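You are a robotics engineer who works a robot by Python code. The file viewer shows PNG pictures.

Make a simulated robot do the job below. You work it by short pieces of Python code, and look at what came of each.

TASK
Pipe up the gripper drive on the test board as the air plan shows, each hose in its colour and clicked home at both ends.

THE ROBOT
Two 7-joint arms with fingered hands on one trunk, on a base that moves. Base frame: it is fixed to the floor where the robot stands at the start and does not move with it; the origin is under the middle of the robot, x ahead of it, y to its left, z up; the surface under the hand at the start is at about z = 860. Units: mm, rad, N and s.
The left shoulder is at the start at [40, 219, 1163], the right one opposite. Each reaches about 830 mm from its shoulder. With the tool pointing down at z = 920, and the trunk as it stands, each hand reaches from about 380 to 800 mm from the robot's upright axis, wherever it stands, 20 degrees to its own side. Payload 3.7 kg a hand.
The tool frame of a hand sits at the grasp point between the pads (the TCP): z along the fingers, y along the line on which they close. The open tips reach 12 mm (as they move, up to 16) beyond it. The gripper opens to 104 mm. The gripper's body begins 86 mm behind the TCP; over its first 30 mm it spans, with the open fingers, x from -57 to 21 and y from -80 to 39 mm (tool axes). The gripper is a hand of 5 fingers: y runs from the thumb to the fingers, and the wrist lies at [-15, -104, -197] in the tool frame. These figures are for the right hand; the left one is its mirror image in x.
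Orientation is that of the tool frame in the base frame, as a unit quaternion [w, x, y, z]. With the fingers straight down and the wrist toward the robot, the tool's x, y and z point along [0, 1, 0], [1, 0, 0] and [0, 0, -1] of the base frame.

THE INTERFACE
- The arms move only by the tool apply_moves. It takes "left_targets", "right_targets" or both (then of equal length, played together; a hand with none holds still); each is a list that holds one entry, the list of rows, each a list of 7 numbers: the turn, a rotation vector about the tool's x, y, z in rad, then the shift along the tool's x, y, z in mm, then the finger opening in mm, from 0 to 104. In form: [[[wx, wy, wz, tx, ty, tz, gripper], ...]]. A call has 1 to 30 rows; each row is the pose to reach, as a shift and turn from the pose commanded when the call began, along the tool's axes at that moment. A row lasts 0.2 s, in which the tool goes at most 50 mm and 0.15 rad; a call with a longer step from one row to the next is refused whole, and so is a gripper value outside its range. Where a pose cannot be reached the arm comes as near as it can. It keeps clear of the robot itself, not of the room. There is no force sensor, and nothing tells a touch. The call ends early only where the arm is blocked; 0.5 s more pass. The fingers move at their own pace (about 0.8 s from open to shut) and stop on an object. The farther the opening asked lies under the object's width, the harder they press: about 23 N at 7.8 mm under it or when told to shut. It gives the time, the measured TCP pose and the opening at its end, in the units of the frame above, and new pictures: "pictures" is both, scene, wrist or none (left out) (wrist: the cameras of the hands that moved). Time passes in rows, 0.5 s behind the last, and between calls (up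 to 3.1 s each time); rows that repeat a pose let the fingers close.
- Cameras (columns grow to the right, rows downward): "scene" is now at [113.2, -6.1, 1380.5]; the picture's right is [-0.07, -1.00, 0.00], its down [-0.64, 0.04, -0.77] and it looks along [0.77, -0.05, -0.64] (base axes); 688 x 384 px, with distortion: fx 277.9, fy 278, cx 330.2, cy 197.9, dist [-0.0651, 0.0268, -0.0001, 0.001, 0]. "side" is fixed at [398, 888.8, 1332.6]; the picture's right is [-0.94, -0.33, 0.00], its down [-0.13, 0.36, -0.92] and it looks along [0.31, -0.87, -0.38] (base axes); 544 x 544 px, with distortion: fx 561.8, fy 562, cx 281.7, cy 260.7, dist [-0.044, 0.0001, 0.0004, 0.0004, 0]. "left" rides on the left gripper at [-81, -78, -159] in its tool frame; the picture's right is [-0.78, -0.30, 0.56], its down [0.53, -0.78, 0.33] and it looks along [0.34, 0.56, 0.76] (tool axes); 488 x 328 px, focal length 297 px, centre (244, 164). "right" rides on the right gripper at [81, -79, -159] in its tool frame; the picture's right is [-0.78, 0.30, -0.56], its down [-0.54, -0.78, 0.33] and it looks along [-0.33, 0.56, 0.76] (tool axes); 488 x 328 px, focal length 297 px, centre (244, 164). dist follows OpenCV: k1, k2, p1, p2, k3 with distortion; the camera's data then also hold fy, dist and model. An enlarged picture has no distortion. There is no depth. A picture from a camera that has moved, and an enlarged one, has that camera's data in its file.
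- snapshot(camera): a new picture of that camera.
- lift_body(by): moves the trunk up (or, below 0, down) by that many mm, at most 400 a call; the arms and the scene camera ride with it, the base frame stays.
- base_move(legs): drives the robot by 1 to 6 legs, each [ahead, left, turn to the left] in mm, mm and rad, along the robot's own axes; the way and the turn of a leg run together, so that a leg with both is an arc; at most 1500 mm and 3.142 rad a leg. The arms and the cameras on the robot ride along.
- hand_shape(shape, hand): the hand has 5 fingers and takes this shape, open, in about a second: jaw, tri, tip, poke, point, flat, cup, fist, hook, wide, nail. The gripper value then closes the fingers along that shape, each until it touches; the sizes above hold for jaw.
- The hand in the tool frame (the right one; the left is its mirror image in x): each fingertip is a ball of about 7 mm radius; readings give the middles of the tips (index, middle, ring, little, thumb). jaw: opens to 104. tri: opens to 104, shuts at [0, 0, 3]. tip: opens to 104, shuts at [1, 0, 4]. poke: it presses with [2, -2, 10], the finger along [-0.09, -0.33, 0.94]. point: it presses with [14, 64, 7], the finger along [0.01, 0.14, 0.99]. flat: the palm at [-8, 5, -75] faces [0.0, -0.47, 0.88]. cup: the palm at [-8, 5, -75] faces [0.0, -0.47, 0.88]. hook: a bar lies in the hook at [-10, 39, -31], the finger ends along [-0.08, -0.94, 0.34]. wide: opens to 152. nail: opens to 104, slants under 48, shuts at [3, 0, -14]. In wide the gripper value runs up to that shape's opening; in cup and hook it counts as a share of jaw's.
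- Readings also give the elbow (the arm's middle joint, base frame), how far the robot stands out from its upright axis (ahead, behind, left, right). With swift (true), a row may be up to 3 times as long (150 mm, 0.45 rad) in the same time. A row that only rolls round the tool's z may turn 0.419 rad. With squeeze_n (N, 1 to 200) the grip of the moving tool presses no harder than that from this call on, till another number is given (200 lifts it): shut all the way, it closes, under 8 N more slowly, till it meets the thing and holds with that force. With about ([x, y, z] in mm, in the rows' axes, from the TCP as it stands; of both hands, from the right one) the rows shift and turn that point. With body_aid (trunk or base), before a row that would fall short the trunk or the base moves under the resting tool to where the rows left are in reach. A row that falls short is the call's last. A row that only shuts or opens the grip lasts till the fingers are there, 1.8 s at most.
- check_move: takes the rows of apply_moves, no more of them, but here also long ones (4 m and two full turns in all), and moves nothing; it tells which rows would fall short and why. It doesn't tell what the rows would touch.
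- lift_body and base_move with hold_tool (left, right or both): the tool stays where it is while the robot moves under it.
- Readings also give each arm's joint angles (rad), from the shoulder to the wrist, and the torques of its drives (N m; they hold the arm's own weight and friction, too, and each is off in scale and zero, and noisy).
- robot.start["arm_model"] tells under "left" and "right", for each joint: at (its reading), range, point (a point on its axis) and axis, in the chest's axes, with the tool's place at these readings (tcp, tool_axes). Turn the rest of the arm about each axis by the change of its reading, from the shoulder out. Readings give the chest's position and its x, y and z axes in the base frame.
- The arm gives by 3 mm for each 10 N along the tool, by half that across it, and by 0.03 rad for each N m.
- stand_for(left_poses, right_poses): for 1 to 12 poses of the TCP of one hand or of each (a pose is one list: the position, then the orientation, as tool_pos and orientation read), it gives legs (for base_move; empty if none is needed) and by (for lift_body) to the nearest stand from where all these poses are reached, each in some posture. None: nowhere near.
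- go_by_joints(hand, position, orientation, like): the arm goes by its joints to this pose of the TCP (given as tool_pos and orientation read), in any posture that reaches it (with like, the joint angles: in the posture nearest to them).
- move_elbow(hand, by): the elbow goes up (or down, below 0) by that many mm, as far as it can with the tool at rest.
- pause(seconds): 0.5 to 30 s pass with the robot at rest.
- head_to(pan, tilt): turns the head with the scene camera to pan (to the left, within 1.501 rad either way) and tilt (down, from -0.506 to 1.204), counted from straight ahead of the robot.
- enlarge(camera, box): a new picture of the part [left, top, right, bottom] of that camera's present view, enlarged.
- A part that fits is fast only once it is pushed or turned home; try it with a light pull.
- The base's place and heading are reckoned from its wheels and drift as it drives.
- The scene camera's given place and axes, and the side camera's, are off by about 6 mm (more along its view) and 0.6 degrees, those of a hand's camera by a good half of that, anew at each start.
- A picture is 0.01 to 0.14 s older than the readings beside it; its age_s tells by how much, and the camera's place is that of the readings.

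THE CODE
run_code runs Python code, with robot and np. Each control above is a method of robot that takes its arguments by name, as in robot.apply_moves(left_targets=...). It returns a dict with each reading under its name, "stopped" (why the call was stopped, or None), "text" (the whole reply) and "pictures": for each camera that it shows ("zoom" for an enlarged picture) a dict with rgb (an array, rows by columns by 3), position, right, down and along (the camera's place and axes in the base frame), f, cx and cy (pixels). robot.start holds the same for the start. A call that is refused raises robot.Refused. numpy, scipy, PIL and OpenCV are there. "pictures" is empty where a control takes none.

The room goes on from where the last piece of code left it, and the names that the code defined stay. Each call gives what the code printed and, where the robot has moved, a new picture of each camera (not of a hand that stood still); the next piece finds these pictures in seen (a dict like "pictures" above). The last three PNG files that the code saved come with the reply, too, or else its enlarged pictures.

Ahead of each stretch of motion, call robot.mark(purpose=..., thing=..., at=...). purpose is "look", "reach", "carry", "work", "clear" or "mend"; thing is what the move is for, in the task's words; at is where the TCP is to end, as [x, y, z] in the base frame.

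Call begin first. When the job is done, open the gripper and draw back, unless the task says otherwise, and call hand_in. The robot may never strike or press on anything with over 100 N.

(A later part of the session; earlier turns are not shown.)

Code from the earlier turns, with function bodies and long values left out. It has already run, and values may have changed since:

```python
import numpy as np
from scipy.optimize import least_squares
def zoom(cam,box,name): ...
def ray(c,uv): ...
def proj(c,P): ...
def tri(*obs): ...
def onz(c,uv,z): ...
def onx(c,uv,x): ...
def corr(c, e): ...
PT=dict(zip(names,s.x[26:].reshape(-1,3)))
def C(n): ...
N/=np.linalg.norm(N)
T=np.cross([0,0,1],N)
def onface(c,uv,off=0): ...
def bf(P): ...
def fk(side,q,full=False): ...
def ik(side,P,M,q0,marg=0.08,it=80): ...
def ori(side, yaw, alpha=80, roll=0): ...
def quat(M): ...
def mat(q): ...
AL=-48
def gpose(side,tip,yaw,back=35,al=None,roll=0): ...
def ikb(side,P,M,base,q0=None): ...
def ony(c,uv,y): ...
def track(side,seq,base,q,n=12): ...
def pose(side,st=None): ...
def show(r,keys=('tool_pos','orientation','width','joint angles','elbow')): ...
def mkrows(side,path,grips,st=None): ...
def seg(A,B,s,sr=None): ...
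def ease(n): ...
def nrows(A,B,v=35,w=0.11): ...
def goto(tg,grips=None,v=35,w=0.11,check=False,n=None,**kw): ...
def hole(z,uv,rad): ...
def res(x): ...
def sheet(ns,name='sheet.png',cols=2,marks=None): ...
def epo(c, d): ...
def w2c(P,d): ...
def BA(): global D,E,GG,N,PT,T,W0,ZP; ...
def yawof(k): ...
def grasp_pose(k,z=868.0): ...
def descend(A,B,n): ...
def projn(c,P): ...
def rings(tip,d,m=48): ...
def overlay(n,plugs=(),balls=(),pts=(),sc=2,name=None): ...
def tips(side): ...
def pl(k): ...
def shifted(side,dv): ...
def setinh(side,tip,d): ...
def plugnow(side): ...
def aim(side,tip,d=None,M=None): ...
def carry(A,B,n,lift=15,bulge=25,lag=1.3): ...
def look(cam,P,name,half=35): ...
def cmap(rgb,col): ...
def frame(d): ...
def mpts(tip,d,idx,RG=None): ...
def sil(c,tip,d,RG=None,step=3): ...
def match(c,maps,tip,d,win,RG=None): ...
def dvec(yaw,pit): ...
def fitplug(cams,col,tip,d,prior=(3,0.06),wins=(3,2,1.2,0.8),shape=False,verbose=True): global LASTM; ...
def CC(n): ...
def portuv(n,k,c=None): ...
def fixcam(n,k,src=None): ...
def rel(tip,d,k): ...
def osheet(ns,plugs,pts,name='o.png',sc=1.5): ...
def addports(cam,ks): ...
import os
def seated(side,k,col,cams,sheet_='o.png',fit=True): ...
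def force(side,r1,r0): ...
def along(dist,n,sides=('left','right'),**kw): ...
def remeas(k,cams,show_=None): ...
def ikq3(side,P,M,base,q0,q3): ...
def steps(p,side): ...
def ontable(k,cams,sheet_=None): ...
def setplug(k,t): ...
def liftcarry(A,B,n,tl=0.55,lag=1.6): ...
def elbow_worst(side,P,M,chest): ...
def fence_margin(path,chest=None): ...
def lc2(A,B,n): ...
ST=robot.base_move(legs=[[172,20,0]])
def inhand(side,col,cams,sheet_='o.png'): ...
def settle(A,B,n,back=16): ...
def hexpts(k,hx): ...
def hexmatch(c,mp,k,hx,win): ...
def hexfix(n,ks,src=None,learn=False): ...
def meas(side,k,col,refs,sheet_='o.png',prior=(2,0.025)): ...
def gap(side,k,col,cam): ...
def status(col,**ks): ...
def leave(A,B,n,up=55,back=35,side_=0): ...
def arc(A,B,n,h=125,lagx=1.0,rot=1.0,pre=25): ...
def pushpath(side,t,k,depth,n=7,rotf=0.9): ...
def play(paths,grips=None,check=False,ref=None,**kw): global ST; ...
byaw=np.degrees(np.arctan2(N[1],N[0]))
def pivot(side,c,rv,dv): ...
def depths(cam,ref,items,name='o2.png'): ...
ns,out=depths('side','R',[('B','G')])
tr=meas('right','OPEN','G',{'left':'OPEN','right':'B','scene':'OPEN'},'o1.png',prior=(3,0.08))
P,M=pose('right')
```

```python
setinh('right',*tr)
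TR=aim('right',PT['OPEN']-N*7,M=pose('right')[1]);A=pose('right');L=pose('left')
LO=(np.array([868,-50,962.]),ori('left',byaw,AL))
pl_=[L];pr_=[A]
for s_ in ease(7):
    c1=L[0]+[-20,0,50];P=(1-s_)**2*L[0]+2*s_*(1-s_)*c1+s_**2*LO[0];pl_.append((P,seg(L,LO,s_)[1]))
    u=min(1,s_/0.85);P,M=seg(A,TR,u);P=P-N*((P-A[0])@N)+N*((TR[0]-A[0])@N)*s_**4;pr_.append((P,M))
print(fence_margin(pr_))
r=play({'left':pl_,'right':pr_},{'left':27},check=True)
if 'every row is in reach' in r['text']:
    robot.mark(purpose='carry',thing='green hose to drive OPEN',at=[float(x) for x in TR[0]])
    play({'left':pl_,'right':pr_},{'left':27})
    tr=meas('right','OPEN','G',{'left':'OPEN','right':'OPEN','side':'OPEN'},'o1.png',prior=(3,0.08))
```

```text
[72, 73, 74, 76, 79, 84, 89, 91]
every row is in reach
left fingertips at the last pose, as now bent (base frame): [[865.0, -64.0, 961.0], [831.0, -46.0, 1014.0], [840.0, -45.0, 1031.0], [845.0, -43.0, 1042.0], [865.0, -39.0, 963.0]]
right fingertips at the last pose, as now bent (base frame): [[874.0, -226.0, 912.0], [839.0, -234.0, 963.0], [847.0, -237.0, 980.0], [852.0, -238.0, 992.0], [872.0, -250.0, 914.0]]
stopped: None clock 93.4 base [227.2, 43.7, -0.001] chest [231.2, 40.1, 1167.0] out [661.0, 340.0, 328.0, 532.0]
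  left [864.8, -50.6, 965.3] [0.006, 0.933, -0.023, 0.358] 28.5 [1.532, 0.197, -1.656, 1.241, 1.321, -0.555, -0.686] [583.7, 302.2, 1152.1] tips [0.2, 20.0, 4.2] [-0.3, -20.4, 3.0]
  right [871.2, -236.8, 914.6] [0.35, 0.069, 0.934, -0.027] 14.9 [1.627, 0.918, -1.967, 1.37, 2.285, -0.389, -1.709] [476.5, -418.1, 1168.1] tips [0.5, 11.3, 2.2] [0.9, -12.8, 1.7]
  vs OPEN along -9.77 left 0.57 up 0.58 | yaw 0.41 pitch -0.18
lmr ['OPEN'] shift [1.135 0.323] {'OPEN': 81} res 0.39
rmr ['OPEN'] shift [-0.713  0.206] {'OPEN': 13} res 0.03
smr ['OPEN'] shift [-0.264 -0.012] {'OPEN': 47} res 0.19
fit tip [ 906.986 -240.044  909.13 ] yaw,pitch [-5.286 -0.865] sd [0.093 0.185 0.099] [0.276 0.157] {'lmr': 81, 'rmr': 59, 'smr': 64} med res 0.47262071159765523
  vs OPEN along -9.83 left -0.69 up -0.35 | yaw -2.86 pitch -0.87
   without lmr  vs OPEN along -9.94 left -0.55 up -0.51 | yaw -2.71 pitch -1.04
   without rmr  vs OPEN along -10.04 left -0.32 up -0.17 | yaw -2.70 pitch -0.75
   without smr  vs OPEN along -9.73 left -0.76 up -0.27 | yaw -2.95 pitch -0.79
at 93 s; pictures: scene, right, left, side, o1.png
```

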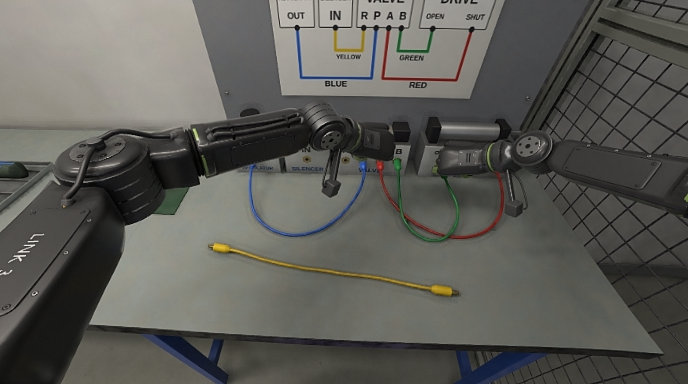

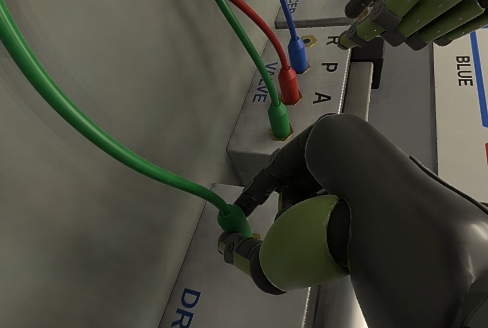

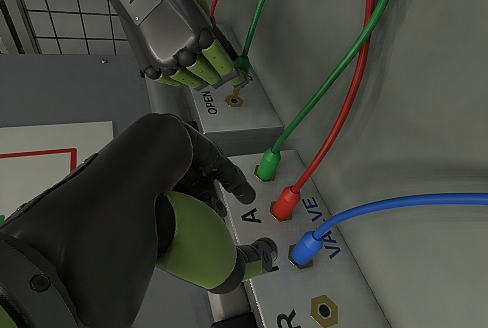

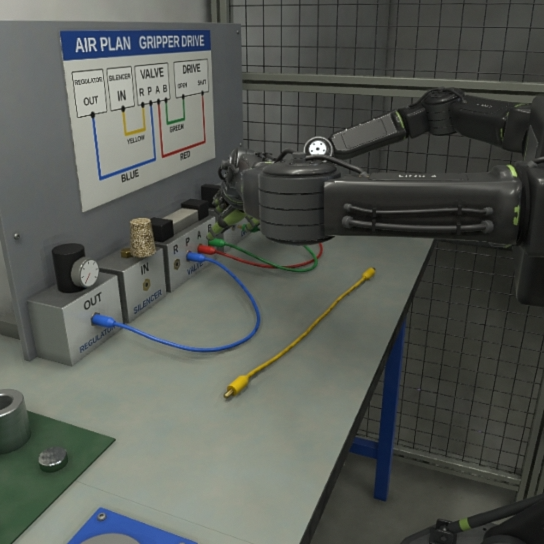

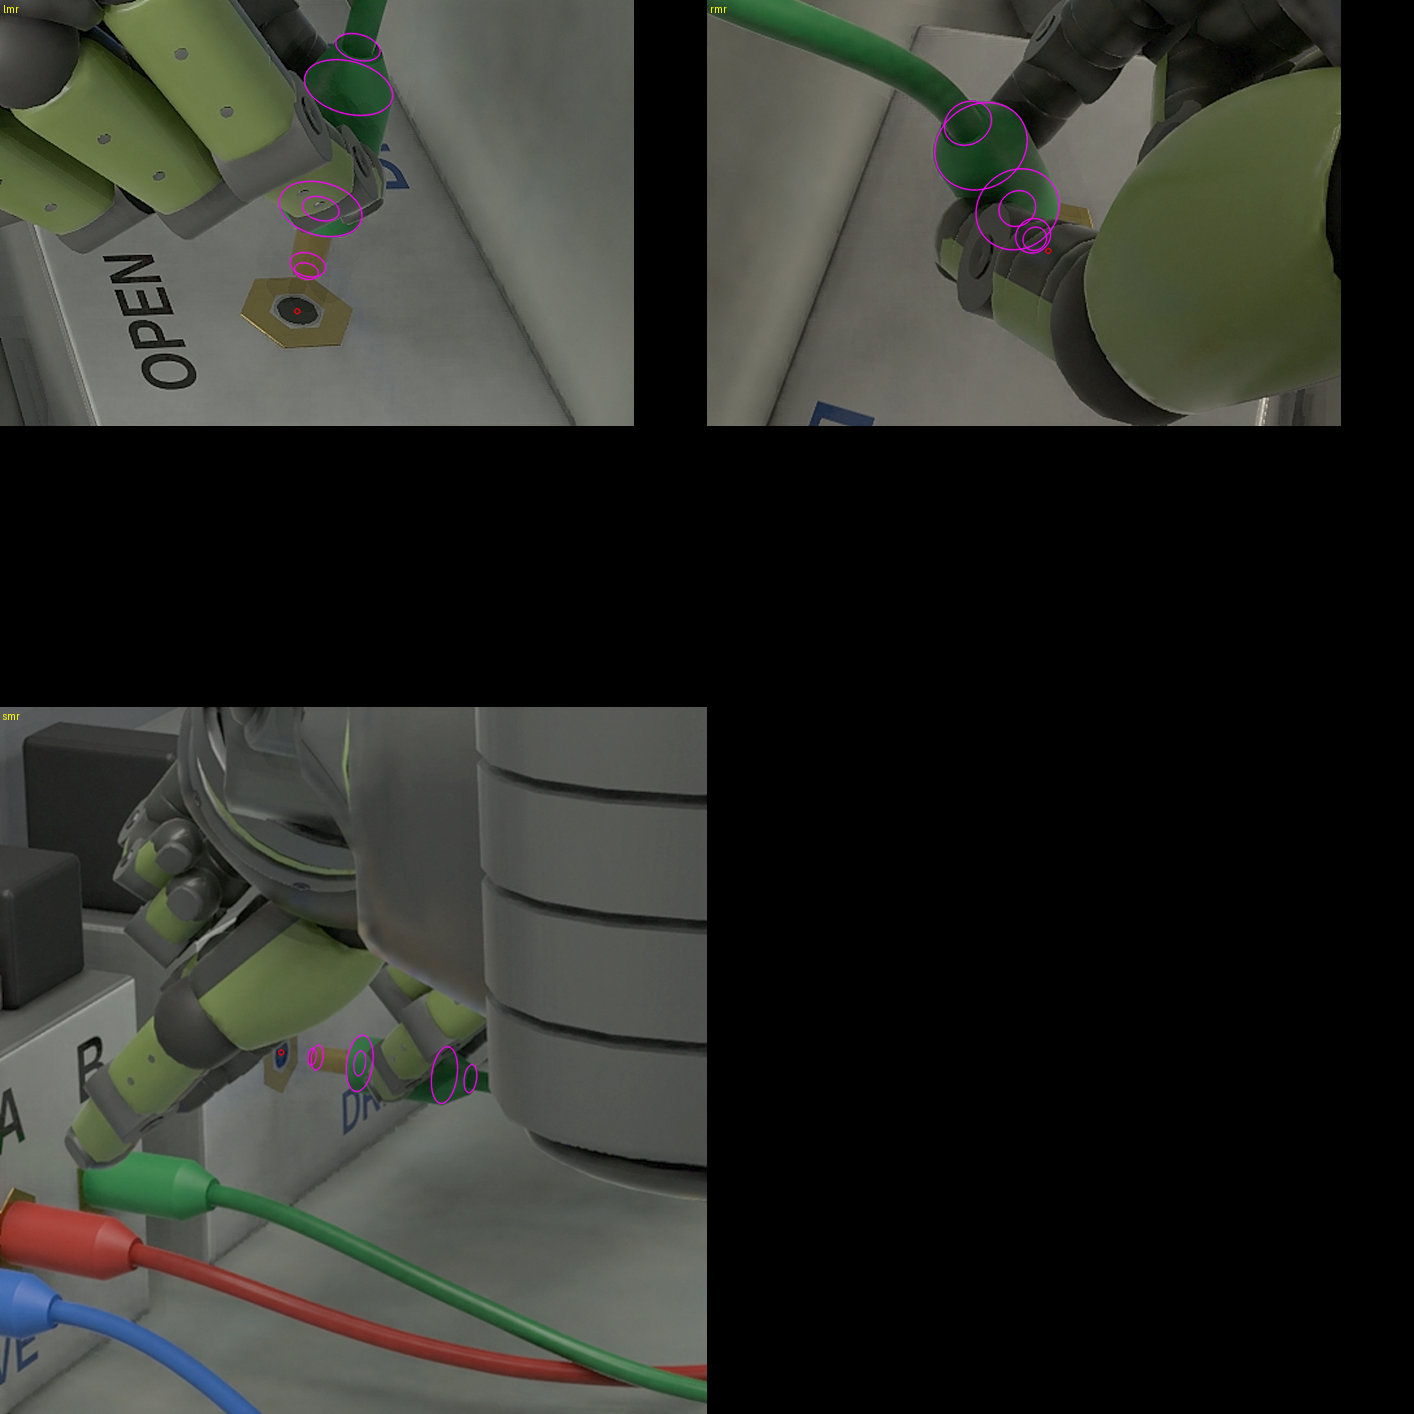

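```python
for cam in ['left','right']: ns,out=depths(cam,'R' if cam=='left' else 'B',[('P','B'),('A','R'),('B','G')])
setinh('right',*tr)
B_=aim('right',PT['OPEN']-N*3.5,M=pose('right')[1]);mid=seg(pose('right'),B_,0.6)
play({'right':[(mid[0]-N*2,mid[1]),(B_[0]-N*2,B_[1]),B_]})
tr=meas('right','OPEN','G',{'left':'OPEN','right':'B','side':'OPEN'},'o1.png',prior=(3,0.08))
```

```text
ldP ['R'] shift [0.636 0.345] {'R': 77} res 0.36
    P depth by the back end 15.50 dz 0.10 n 35
ldA ['R'] shift [0.637 0.345] {'R': 77} res 0.36
    A depth by the back end 18.51 dz -1.42 n 20
ldB ['R'] shift [0.635 0.345] {'R': 77} res 0.36
    B depth by the back end 18.31 dz -0.93 n 35
rdP ['B'] shift [-0.403  0.046] {'B': 59} res 0.36
    P depth by the back end 16.54 dz -0.48 n 36
rdA ['B'] shift [-0.399  0.045] {'B': 59} res 0.36
    A depth by the back end 15.36 dz -0.31 n 36
rdB ['B'] shift [-0.406  0.049] {'B': 59} res 0.35
    B depth by the back end 15.35 dz 0.57 n 35
stopped: None clock 94.2 base [227.1, 43.7, -0.001] chest [231.3, 40.0, 1167.0] out [666.0, 340.0, 327.0, 530.0]
  left [864.8, -50.8, 965.1] [0.006, 0.933, -0.023, 0.358] 28.5 [1.532, 0.195, -1.656, 1.239, 1.325, -0.557, -0.688] [583.7, 302.2, 1152.1] tips [0.2, 20.0, 4.2] [-0.3, -20.4, 3.0]
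  right [879.2, -237.6, 915.5] [0.36, 0.048, 0.931, -0.017] 14.9 [1.557, 0.915, -1.868, 1.314, 2.332, -0.452, -1.836] [473.1, -415.7, 1157.3] tips [0.5, 11.3, 2.2] [0.9, -12.8, 1.7]
  vs OPEN along -1.66 left 0.54 up 1.30 | yaw -0.20 pitch 0.33
lmr ['OPEN'] shift [1.525 0.609] {'OPEN': 77} res 0.41
rmr ['B'] shift [-0.402  0.266] {'B': 60} res 0.33
smr ['OPEN'] shift [-0.271 -0.095] {'OPEN': 38} res 0.39
fit tip [ 913.02  -239.705  910.452] yaw,pitch [-2.484  0.355] sd [0.103 0.193 0.1  ] [0.314 0.175] {'lmr': 84, 'rmr': 67, 'smr': 65} med res 0.7101506479165919
  vs OPEN along -3.82 left -0.09 up 0.97 | yaw -0.06 pitch 0.36
   without lmr  vs OPEN along -3.39 left -0.25 up 0.67 | yaw -0.36 pitch -0.17
   without rmr  vs OPEN along -3.39 left -0.22 up 0.99 | yaw 1.33 pitch 1.15
   without smr  vs OPEN along -3.74 left -0.21 up 1.01 | yaw -0.18 pitch 0.35
at 94 s; pictures: scene, right, side, o1.png
```

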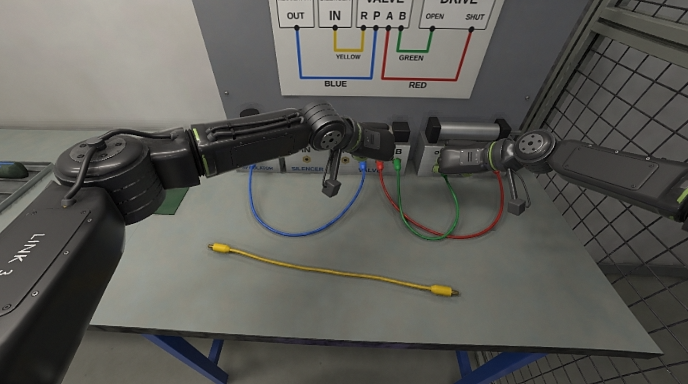

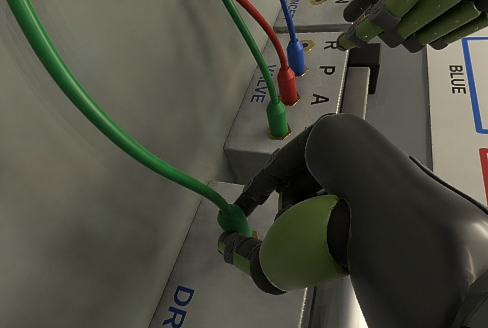

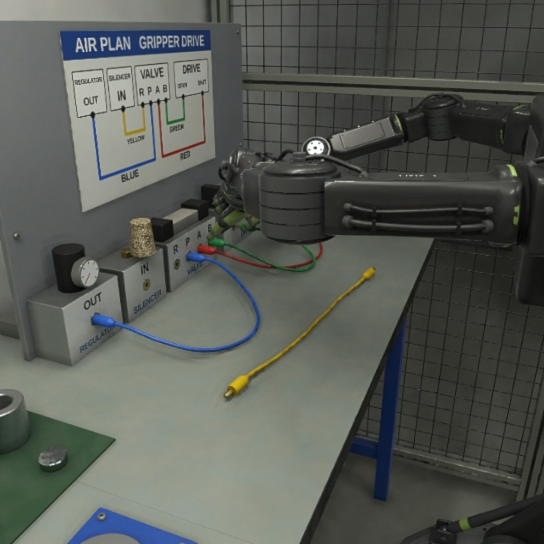

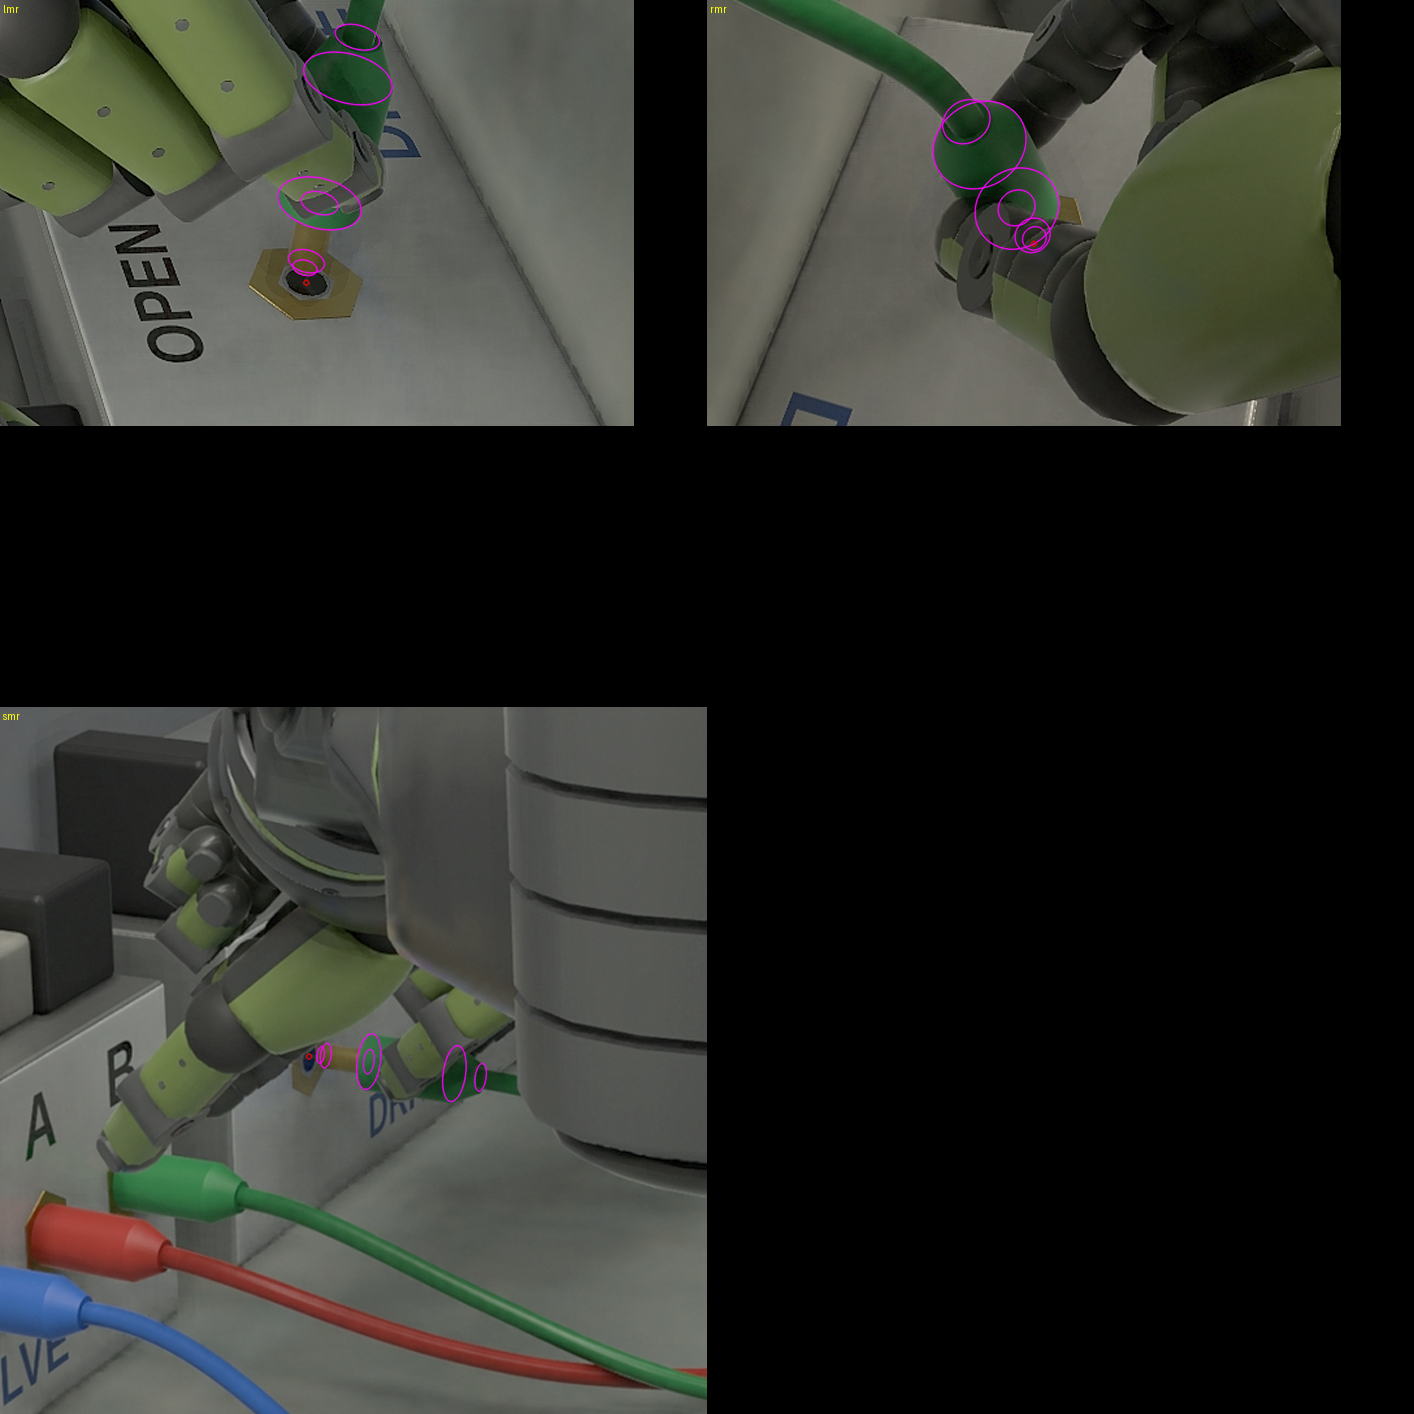

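```python
setinh('right',*tr);R0=ST
robot.mark(purpose='work',thing='green hose: push the plug home in OPEN',at=[float(x) for x in pose('right')[0]+N*20])
off=np.array([0,0,-0.9])
play({'right':[shifted('right',off+N*a-T*0.04*a) for a in (1.5,3.5,6,10,14,17)]});status('G',right='OPEN')
t2=meas('right','OPEN','G',{'left':'OPEN','right':'B','side':'R'},'o2.png',prior=(3,0.08))
```

```text
stopped: None clock 95.7 base [227.1, 43.7, -0.001] chest [230.7, 40.5, 1166.0] out [681.0, 341.0, 327.0, 519.0]
  left [864.6, -50.7, 965.2] [0.006, 0.933, -0.023, 0.358] 28.5 [1.531, 0.194, -1.655, 1.236, 1.328, -0.557, -0.693] [582.0, 302.9, 1154.9] tips [0.2, 20.0, 4.2] [-0.3, -20.4, 3.0]
  right [892.0, -239.3, 913.6] [0.359, 0.047, 0.932, -0.015] 15.5 [1.52, 0.867, -1.817, 1.22, 2.354, -0.501, -1.876] [488.7, -403.5, 1151.9] tips [0.5, 11.3, 2.2] [2.6, -14.2, 2.8]
right force [ 0.14  -1.782  3.381]  vs OPEN along 9.03 left -1.12 up -1.01 | yaw 0.14 pitch 0.21
lgr ['OPEN'] shift [1.908 0.451] {'OPEN': 61} res 0.15
right OPEN depth 9.0 gap 7.0 score 0.52
  vs OPEN along 9.03 left -1.12 up -1.01 | yaw 0.14 pitch 0.21
lmr ['OPEN'] shift [1.851 0.444] {'OPEN': 61} res 0.15
rmr ['B'] shift [-0.824 -0.12 ] {'B': 60} res 0.33
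smr ['R'] shift [0.129 0.045] {'R': 84} res 0.37
fit tip [ 925.619 -240.603  909.516] yaw,pitch [-3.695  1.042] sd [0.104 0.205 0.118] [0.316 0.191] {'lmr': 76, 'rmr': 68, 'smr': 50} med res 0.43415903914160464
  vs OPEN along 8.81 left -0.45 up 0.04 | yaw -1.27 pitch 1.04
   without lmr  vs OPEN along 8.98 left -0.17 up -0.21 | yaw -0.60 pitch 0.40
   without rmr  vs OPEN along 8.22 left 0.03 up 0.29 | yaw -1.65 pitch 0.98
   without smr  vs OPEN along 8.87 left -0.50 up 0.07 | yaw -1.34 pitch 1.11
at 96 s; pictures: scene, right, side, o1.png, o2.png
```

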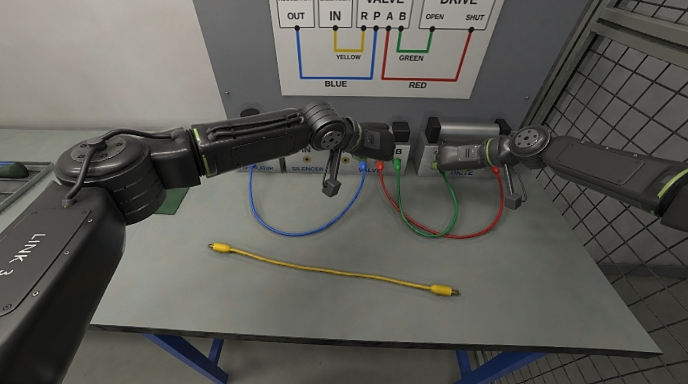

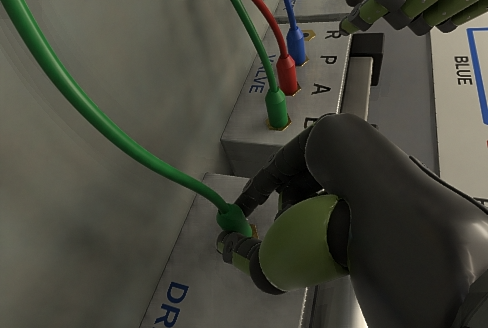

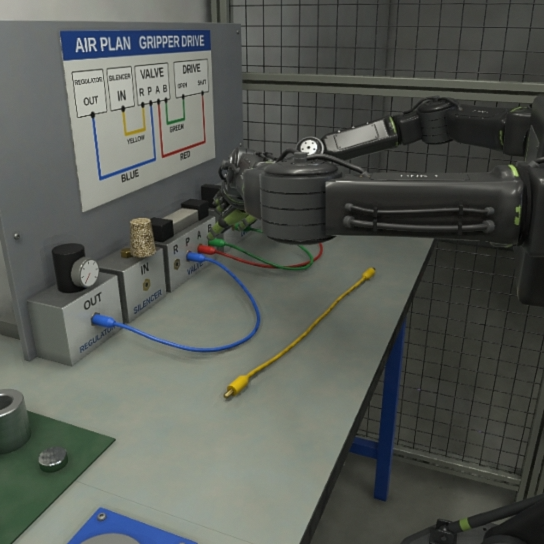

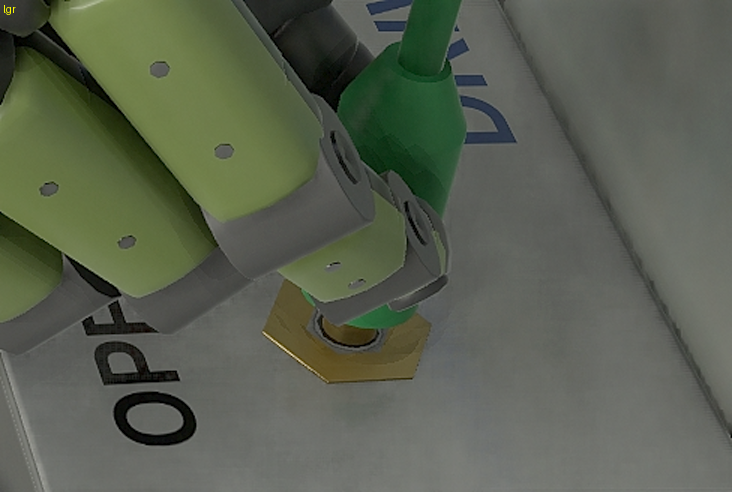

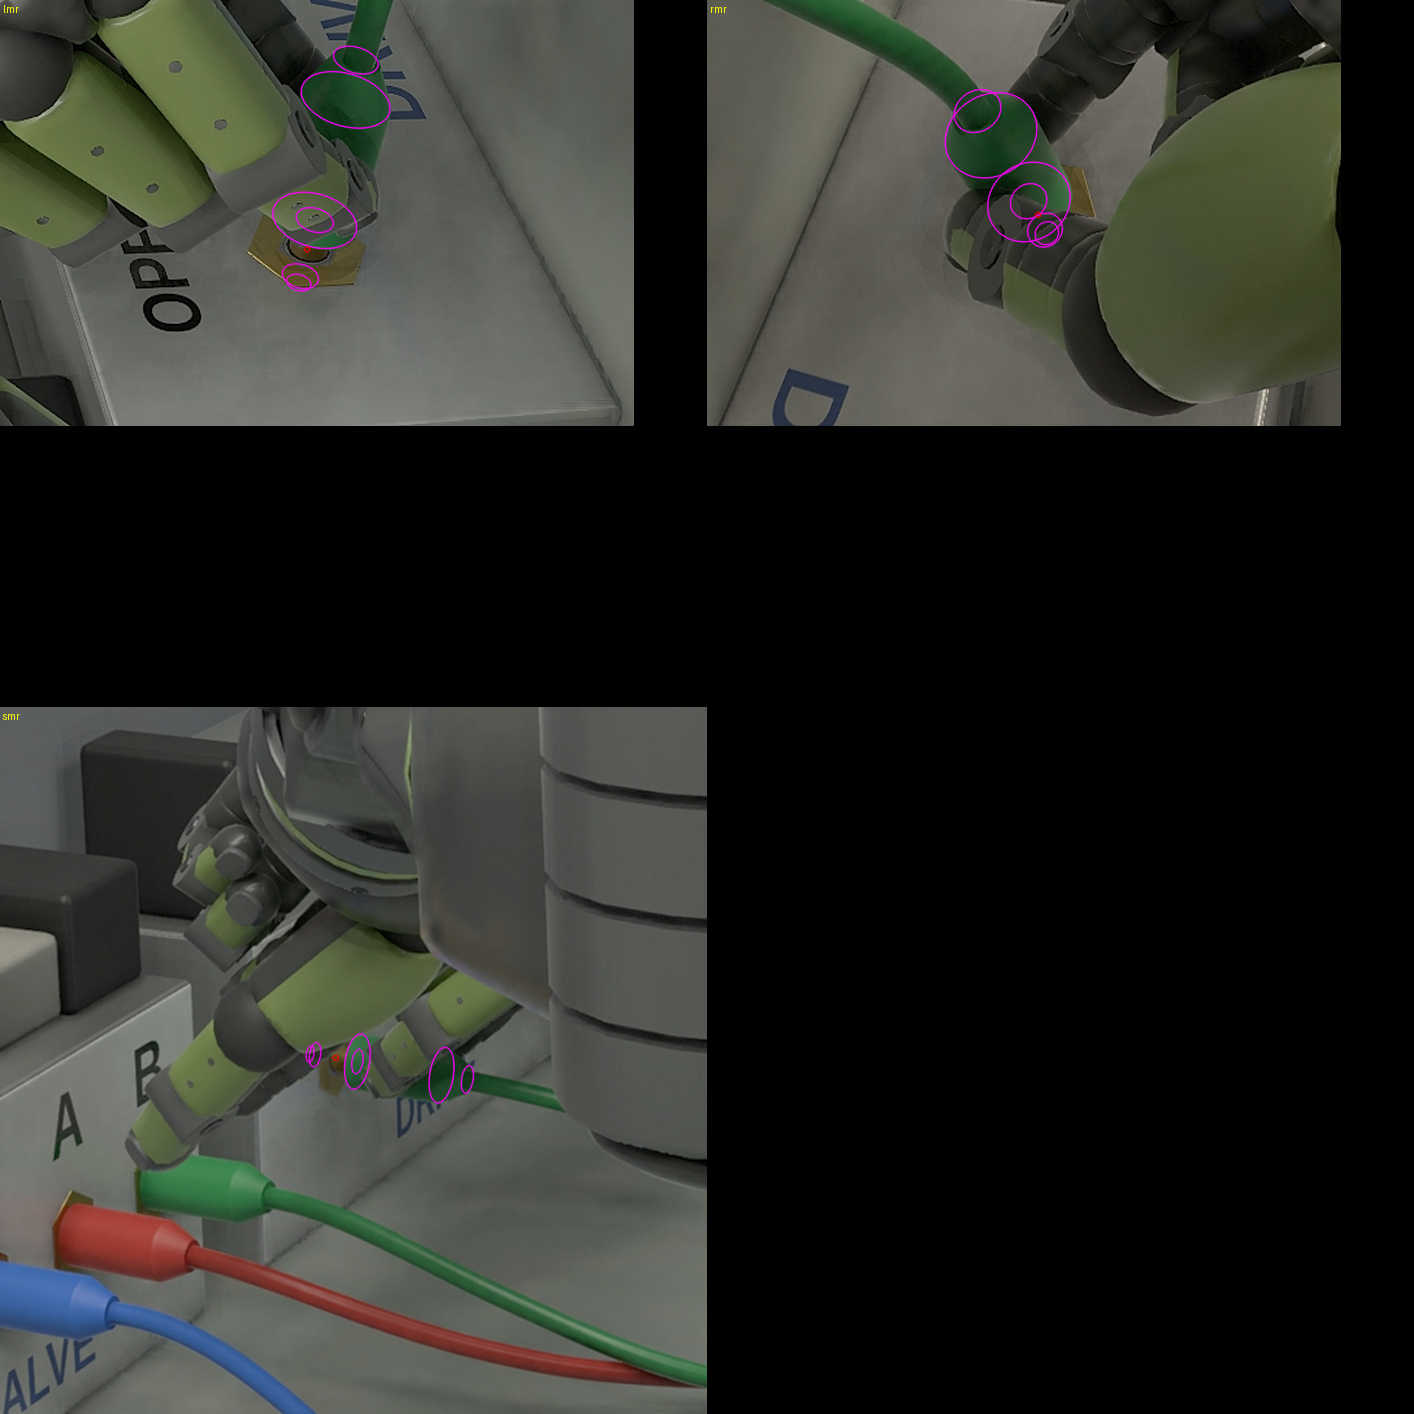

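```python
play({'right':[shifted('right',(N*15-T*0.9+[0,0,0.3])*(i+1)/4) for i in range(4)]});status('G',right='OPEN')
t2=meas('right','OPEN','G',{'left':'OPEN','right':'B','side':'R'},'o2.png',prior=(3,0.08))
```

```text
stopped: None clock 96.9 base [227.0, 43.7, -0.001] chest [225.9, 41.1, 1166.4] out [689.0, 343.0, 326.0, 508.0]
  left [863.0, -50.1, 964.8] [0.006, 0.933, -0.023, 0.358] 28.5 [1.529, 0.19, -1.655, 1.227, 1.337, -0.557, -0.703] [582.5, 302.6, 1155.7] tips [0.2, 20.0, 4.2] [-0.3, -20.4, 3.0]
  right [899.3, -238.5, 914.6] [0.356, 0.045, 0.933, -0.015] 15.7 [1.497, 0.827, -1.782, 1.138, 2.37, -0.548, -1.906] [492.1, -398.6, 1146.7] tips [1.6, 11.2, 2.0] [3.1, -13.3, 2.0]
right force [ 9.035 -2.352  3.37 ]  vs OPEN along 16.26 left 0.11 up -0.23 | yaw 0.35 pitch -0.15
lgr ['OPEN'] shift [-0.01   1.039] {'OPEN': 35} res 0.19
right OPEN depth 16.0 gap -0.0 score 0.21
  vs OPEN along 16.26 left 0.11 up -0.23 | yaw 0.35 pitch -0.15
lmr ['OPEN'] shift [0.006 1.022] {'OPEN': 36} res 0.17
rmr ['B'] shift [ 0.07  -0.353] {'B': 60} res 0.29
smr ['R'] shift [0.138 0.049] {'R': 84} res 0.35
fit tip [ 932.532 -241.328  909.337] yaw,pitch [-4.225  0.124] sd [0.132 0.379 0.241] [0.544 0.344] {'lmr': 54, 'rmr': 66, 'smr': 36} med res 0.5756614881406636
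  vs OPEN along 15.74 left -0.89 up -0.14 | yaw -1.80 pitch 0.12
   without lmr  vs OPEN along 15.98 left -1.25 up 0.10 | yaw -2.21 pitch 0.32
   without rmr  vs OPEN along 15.65 left -1.20 up 0.20 | yaw -2.23 pitch 0.67
   without smr  vs OPEN along 15.76 left -0.53 up -0.36 | yaw -1.32 pitch -0.17
at 97 s; pictures: scene, right, side, o1.png, o2.png
```

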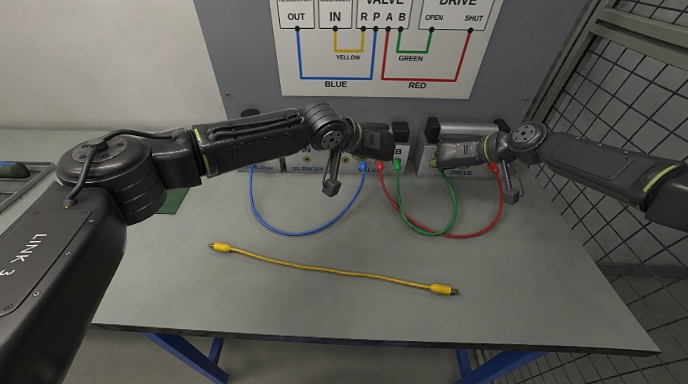

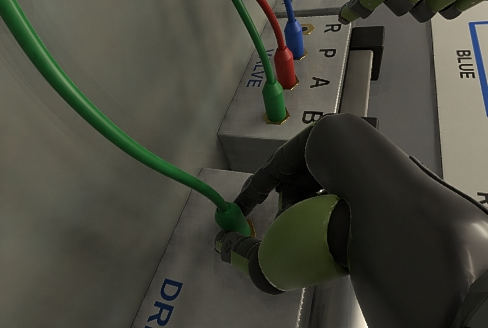

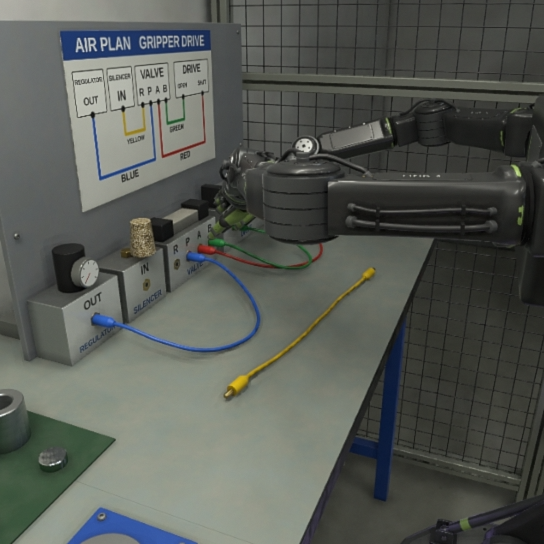

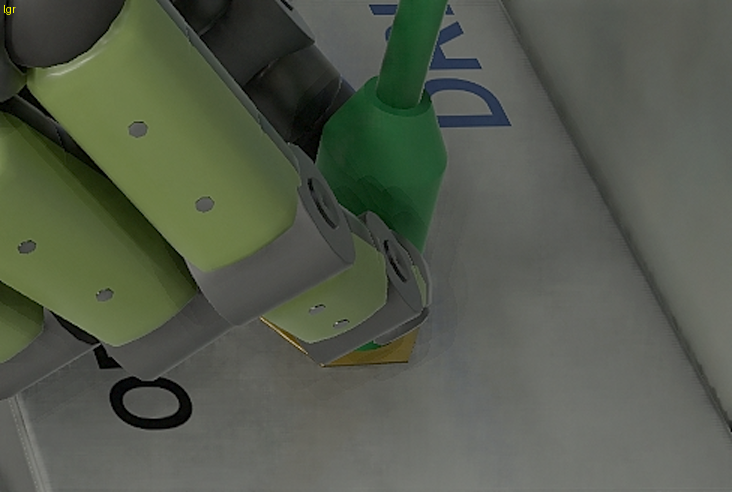

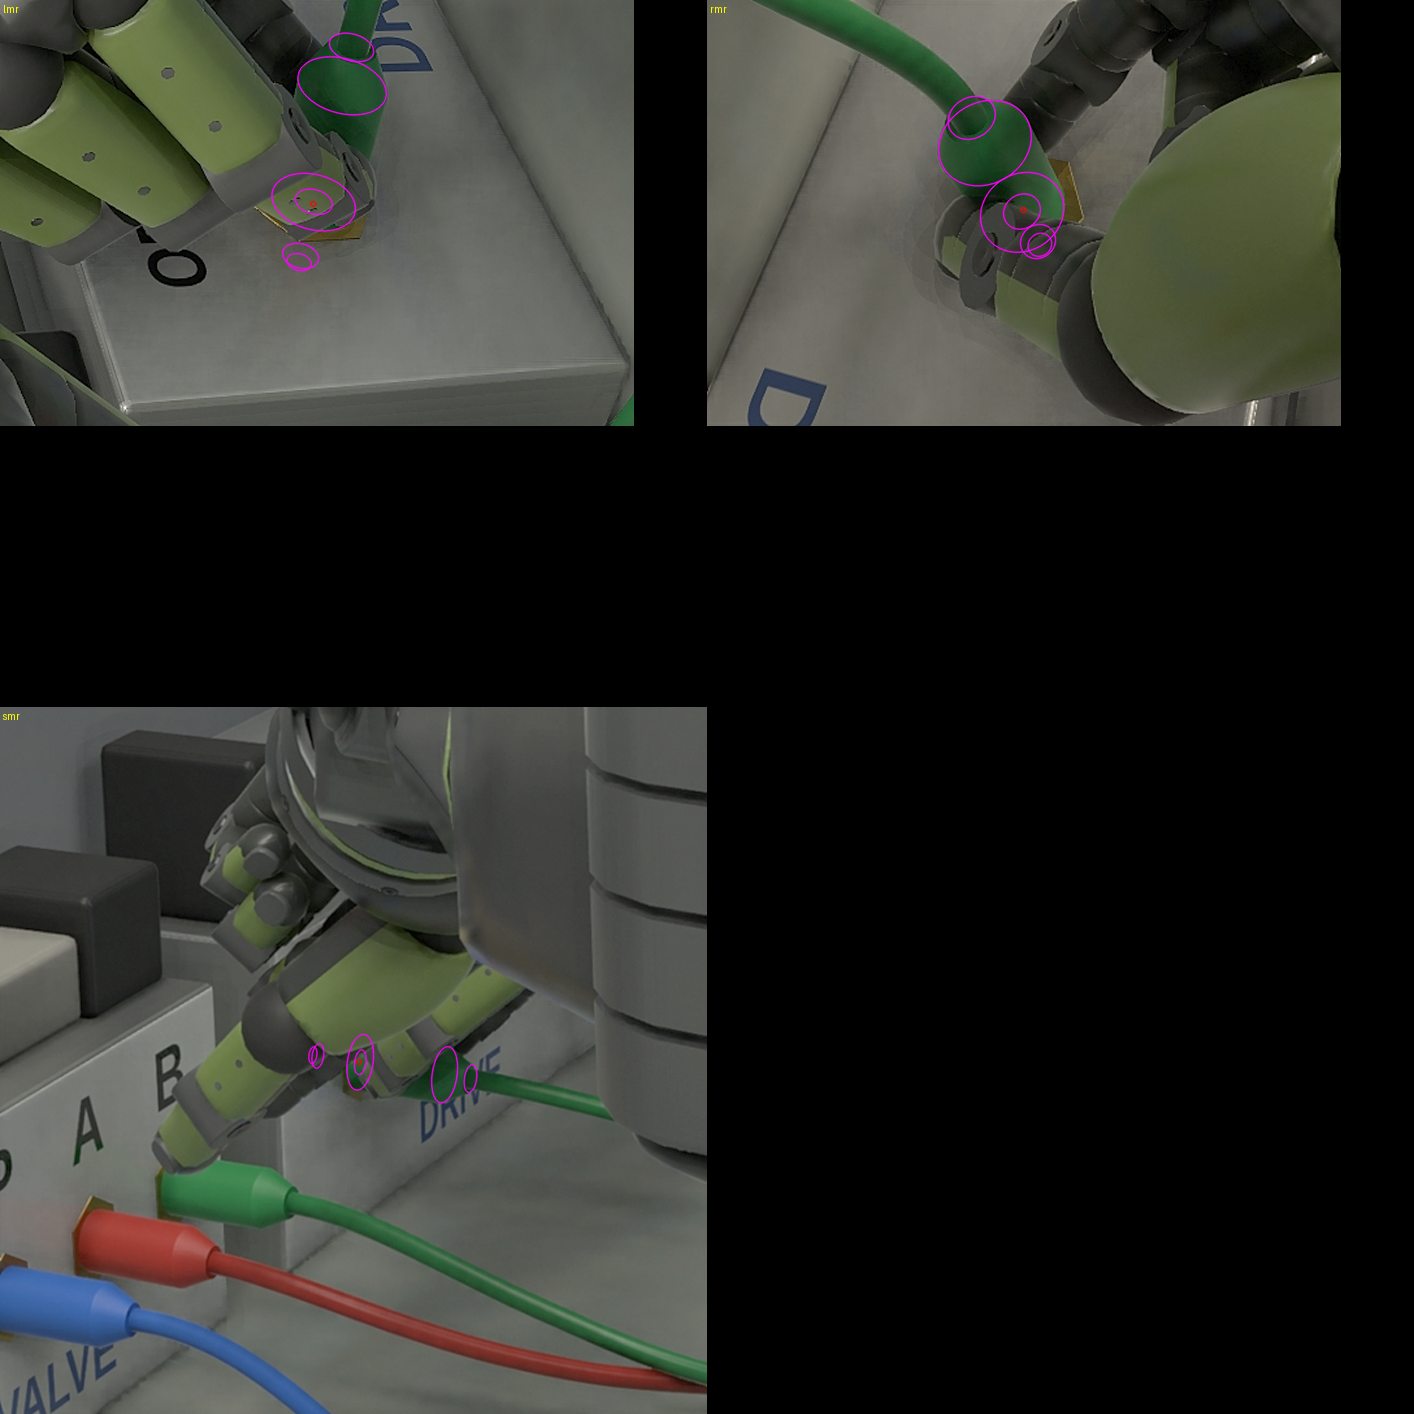

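```python
robot.mark(purpose='work',thing='green hose: seat and light pull at OPEN',at=[float(x) for x in pose('right')[0]-N*2])
play({'right':[shifted('right',N*a) for a in (2.5,2.5,-4,-11,-17)]});status('G',right='OPEN')
t2=meas('right','OPEN','G',{'left':'OPEN','right':'B','side':'R'},'o2.png',prior=(3,0.08))
```

```text
stopped: None clock 98.3 base [227.6, 43.7, -0.001] chest [234.0, 41.0, 1167.6] out [684.0, 338.0, 328.0, 519.0]
  left [866.2, -49.3, 965.0] [0.006, 0.934, -0.023, 0.357] 28.5 [1.531, 0.197, -1.658, 1.243, 1.318, -0.553, -0.682] [585.6, 303.0, 1154.1] tips [0.2, 20.0, 4.2] [-0.3, -20.4, 3.0]
  right [897.1, -239.8, 914.5] [0.362, 0.048, 0.931, -0.016] 14.8 [1.525, 0.867, -1.831, 1.218, 2.377, -0.487, -1.899] [487.5, -404.7, 1155.7] tips [1.5, 11.8, 2.7] [0.0, -12.9, 1.7]
right force [-8.785 -3.067  3.219]  vs OPEN along 14.18 left -1.50 up 0.10 | yaw -0.01 pitch 0.57
lgr ['OPEN'] shift [-0.753  1.082] {'OPEN': 47} res 0.15
right OPEN depth 15.9 gap 0.1 score 0.78
  vs OPEN along 14.18 left -1.50 up 0.10 | yaw -0.01 pitch 0.57
lmr ['OPEN'] shift [-0.741  1.069] {'OPEN': 47} res 0.18
rmr ['B'] shift [0.228 0.027] {'B': 60} res 0.4
smr ['R'] shift [0.133 0.047] {'R': 84} res 0.35
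fit tip [ 932.641 -241.186  909.313] yaw,pitch [-3.264 -0.307] sd [0.12  0.253 0.156] [0.381 0.246] {'lmr': 59, 'rmr': 67, 'smr': 33} med res 0.6092887849573921
  vs OPEN along 15.85 left -0.74 up -0.17 | yaw -0.84 pitch -0.31
   without lmr  vs OPEN along 16.40 left -1.06 up 0.00 | yaw -1.02 pitch -0.32
   without rmr  vs OPEN along 15.60 left -0.78 up -0.24 | yaw -1.22 pitch -0.47
   without smr  vs OPEN along 15.78 left -0.63 up -0.21 | yaw -0.72 pitch -0.32
at 98 s; pictures: scene, right, left, side, o1.png, o2.png
```

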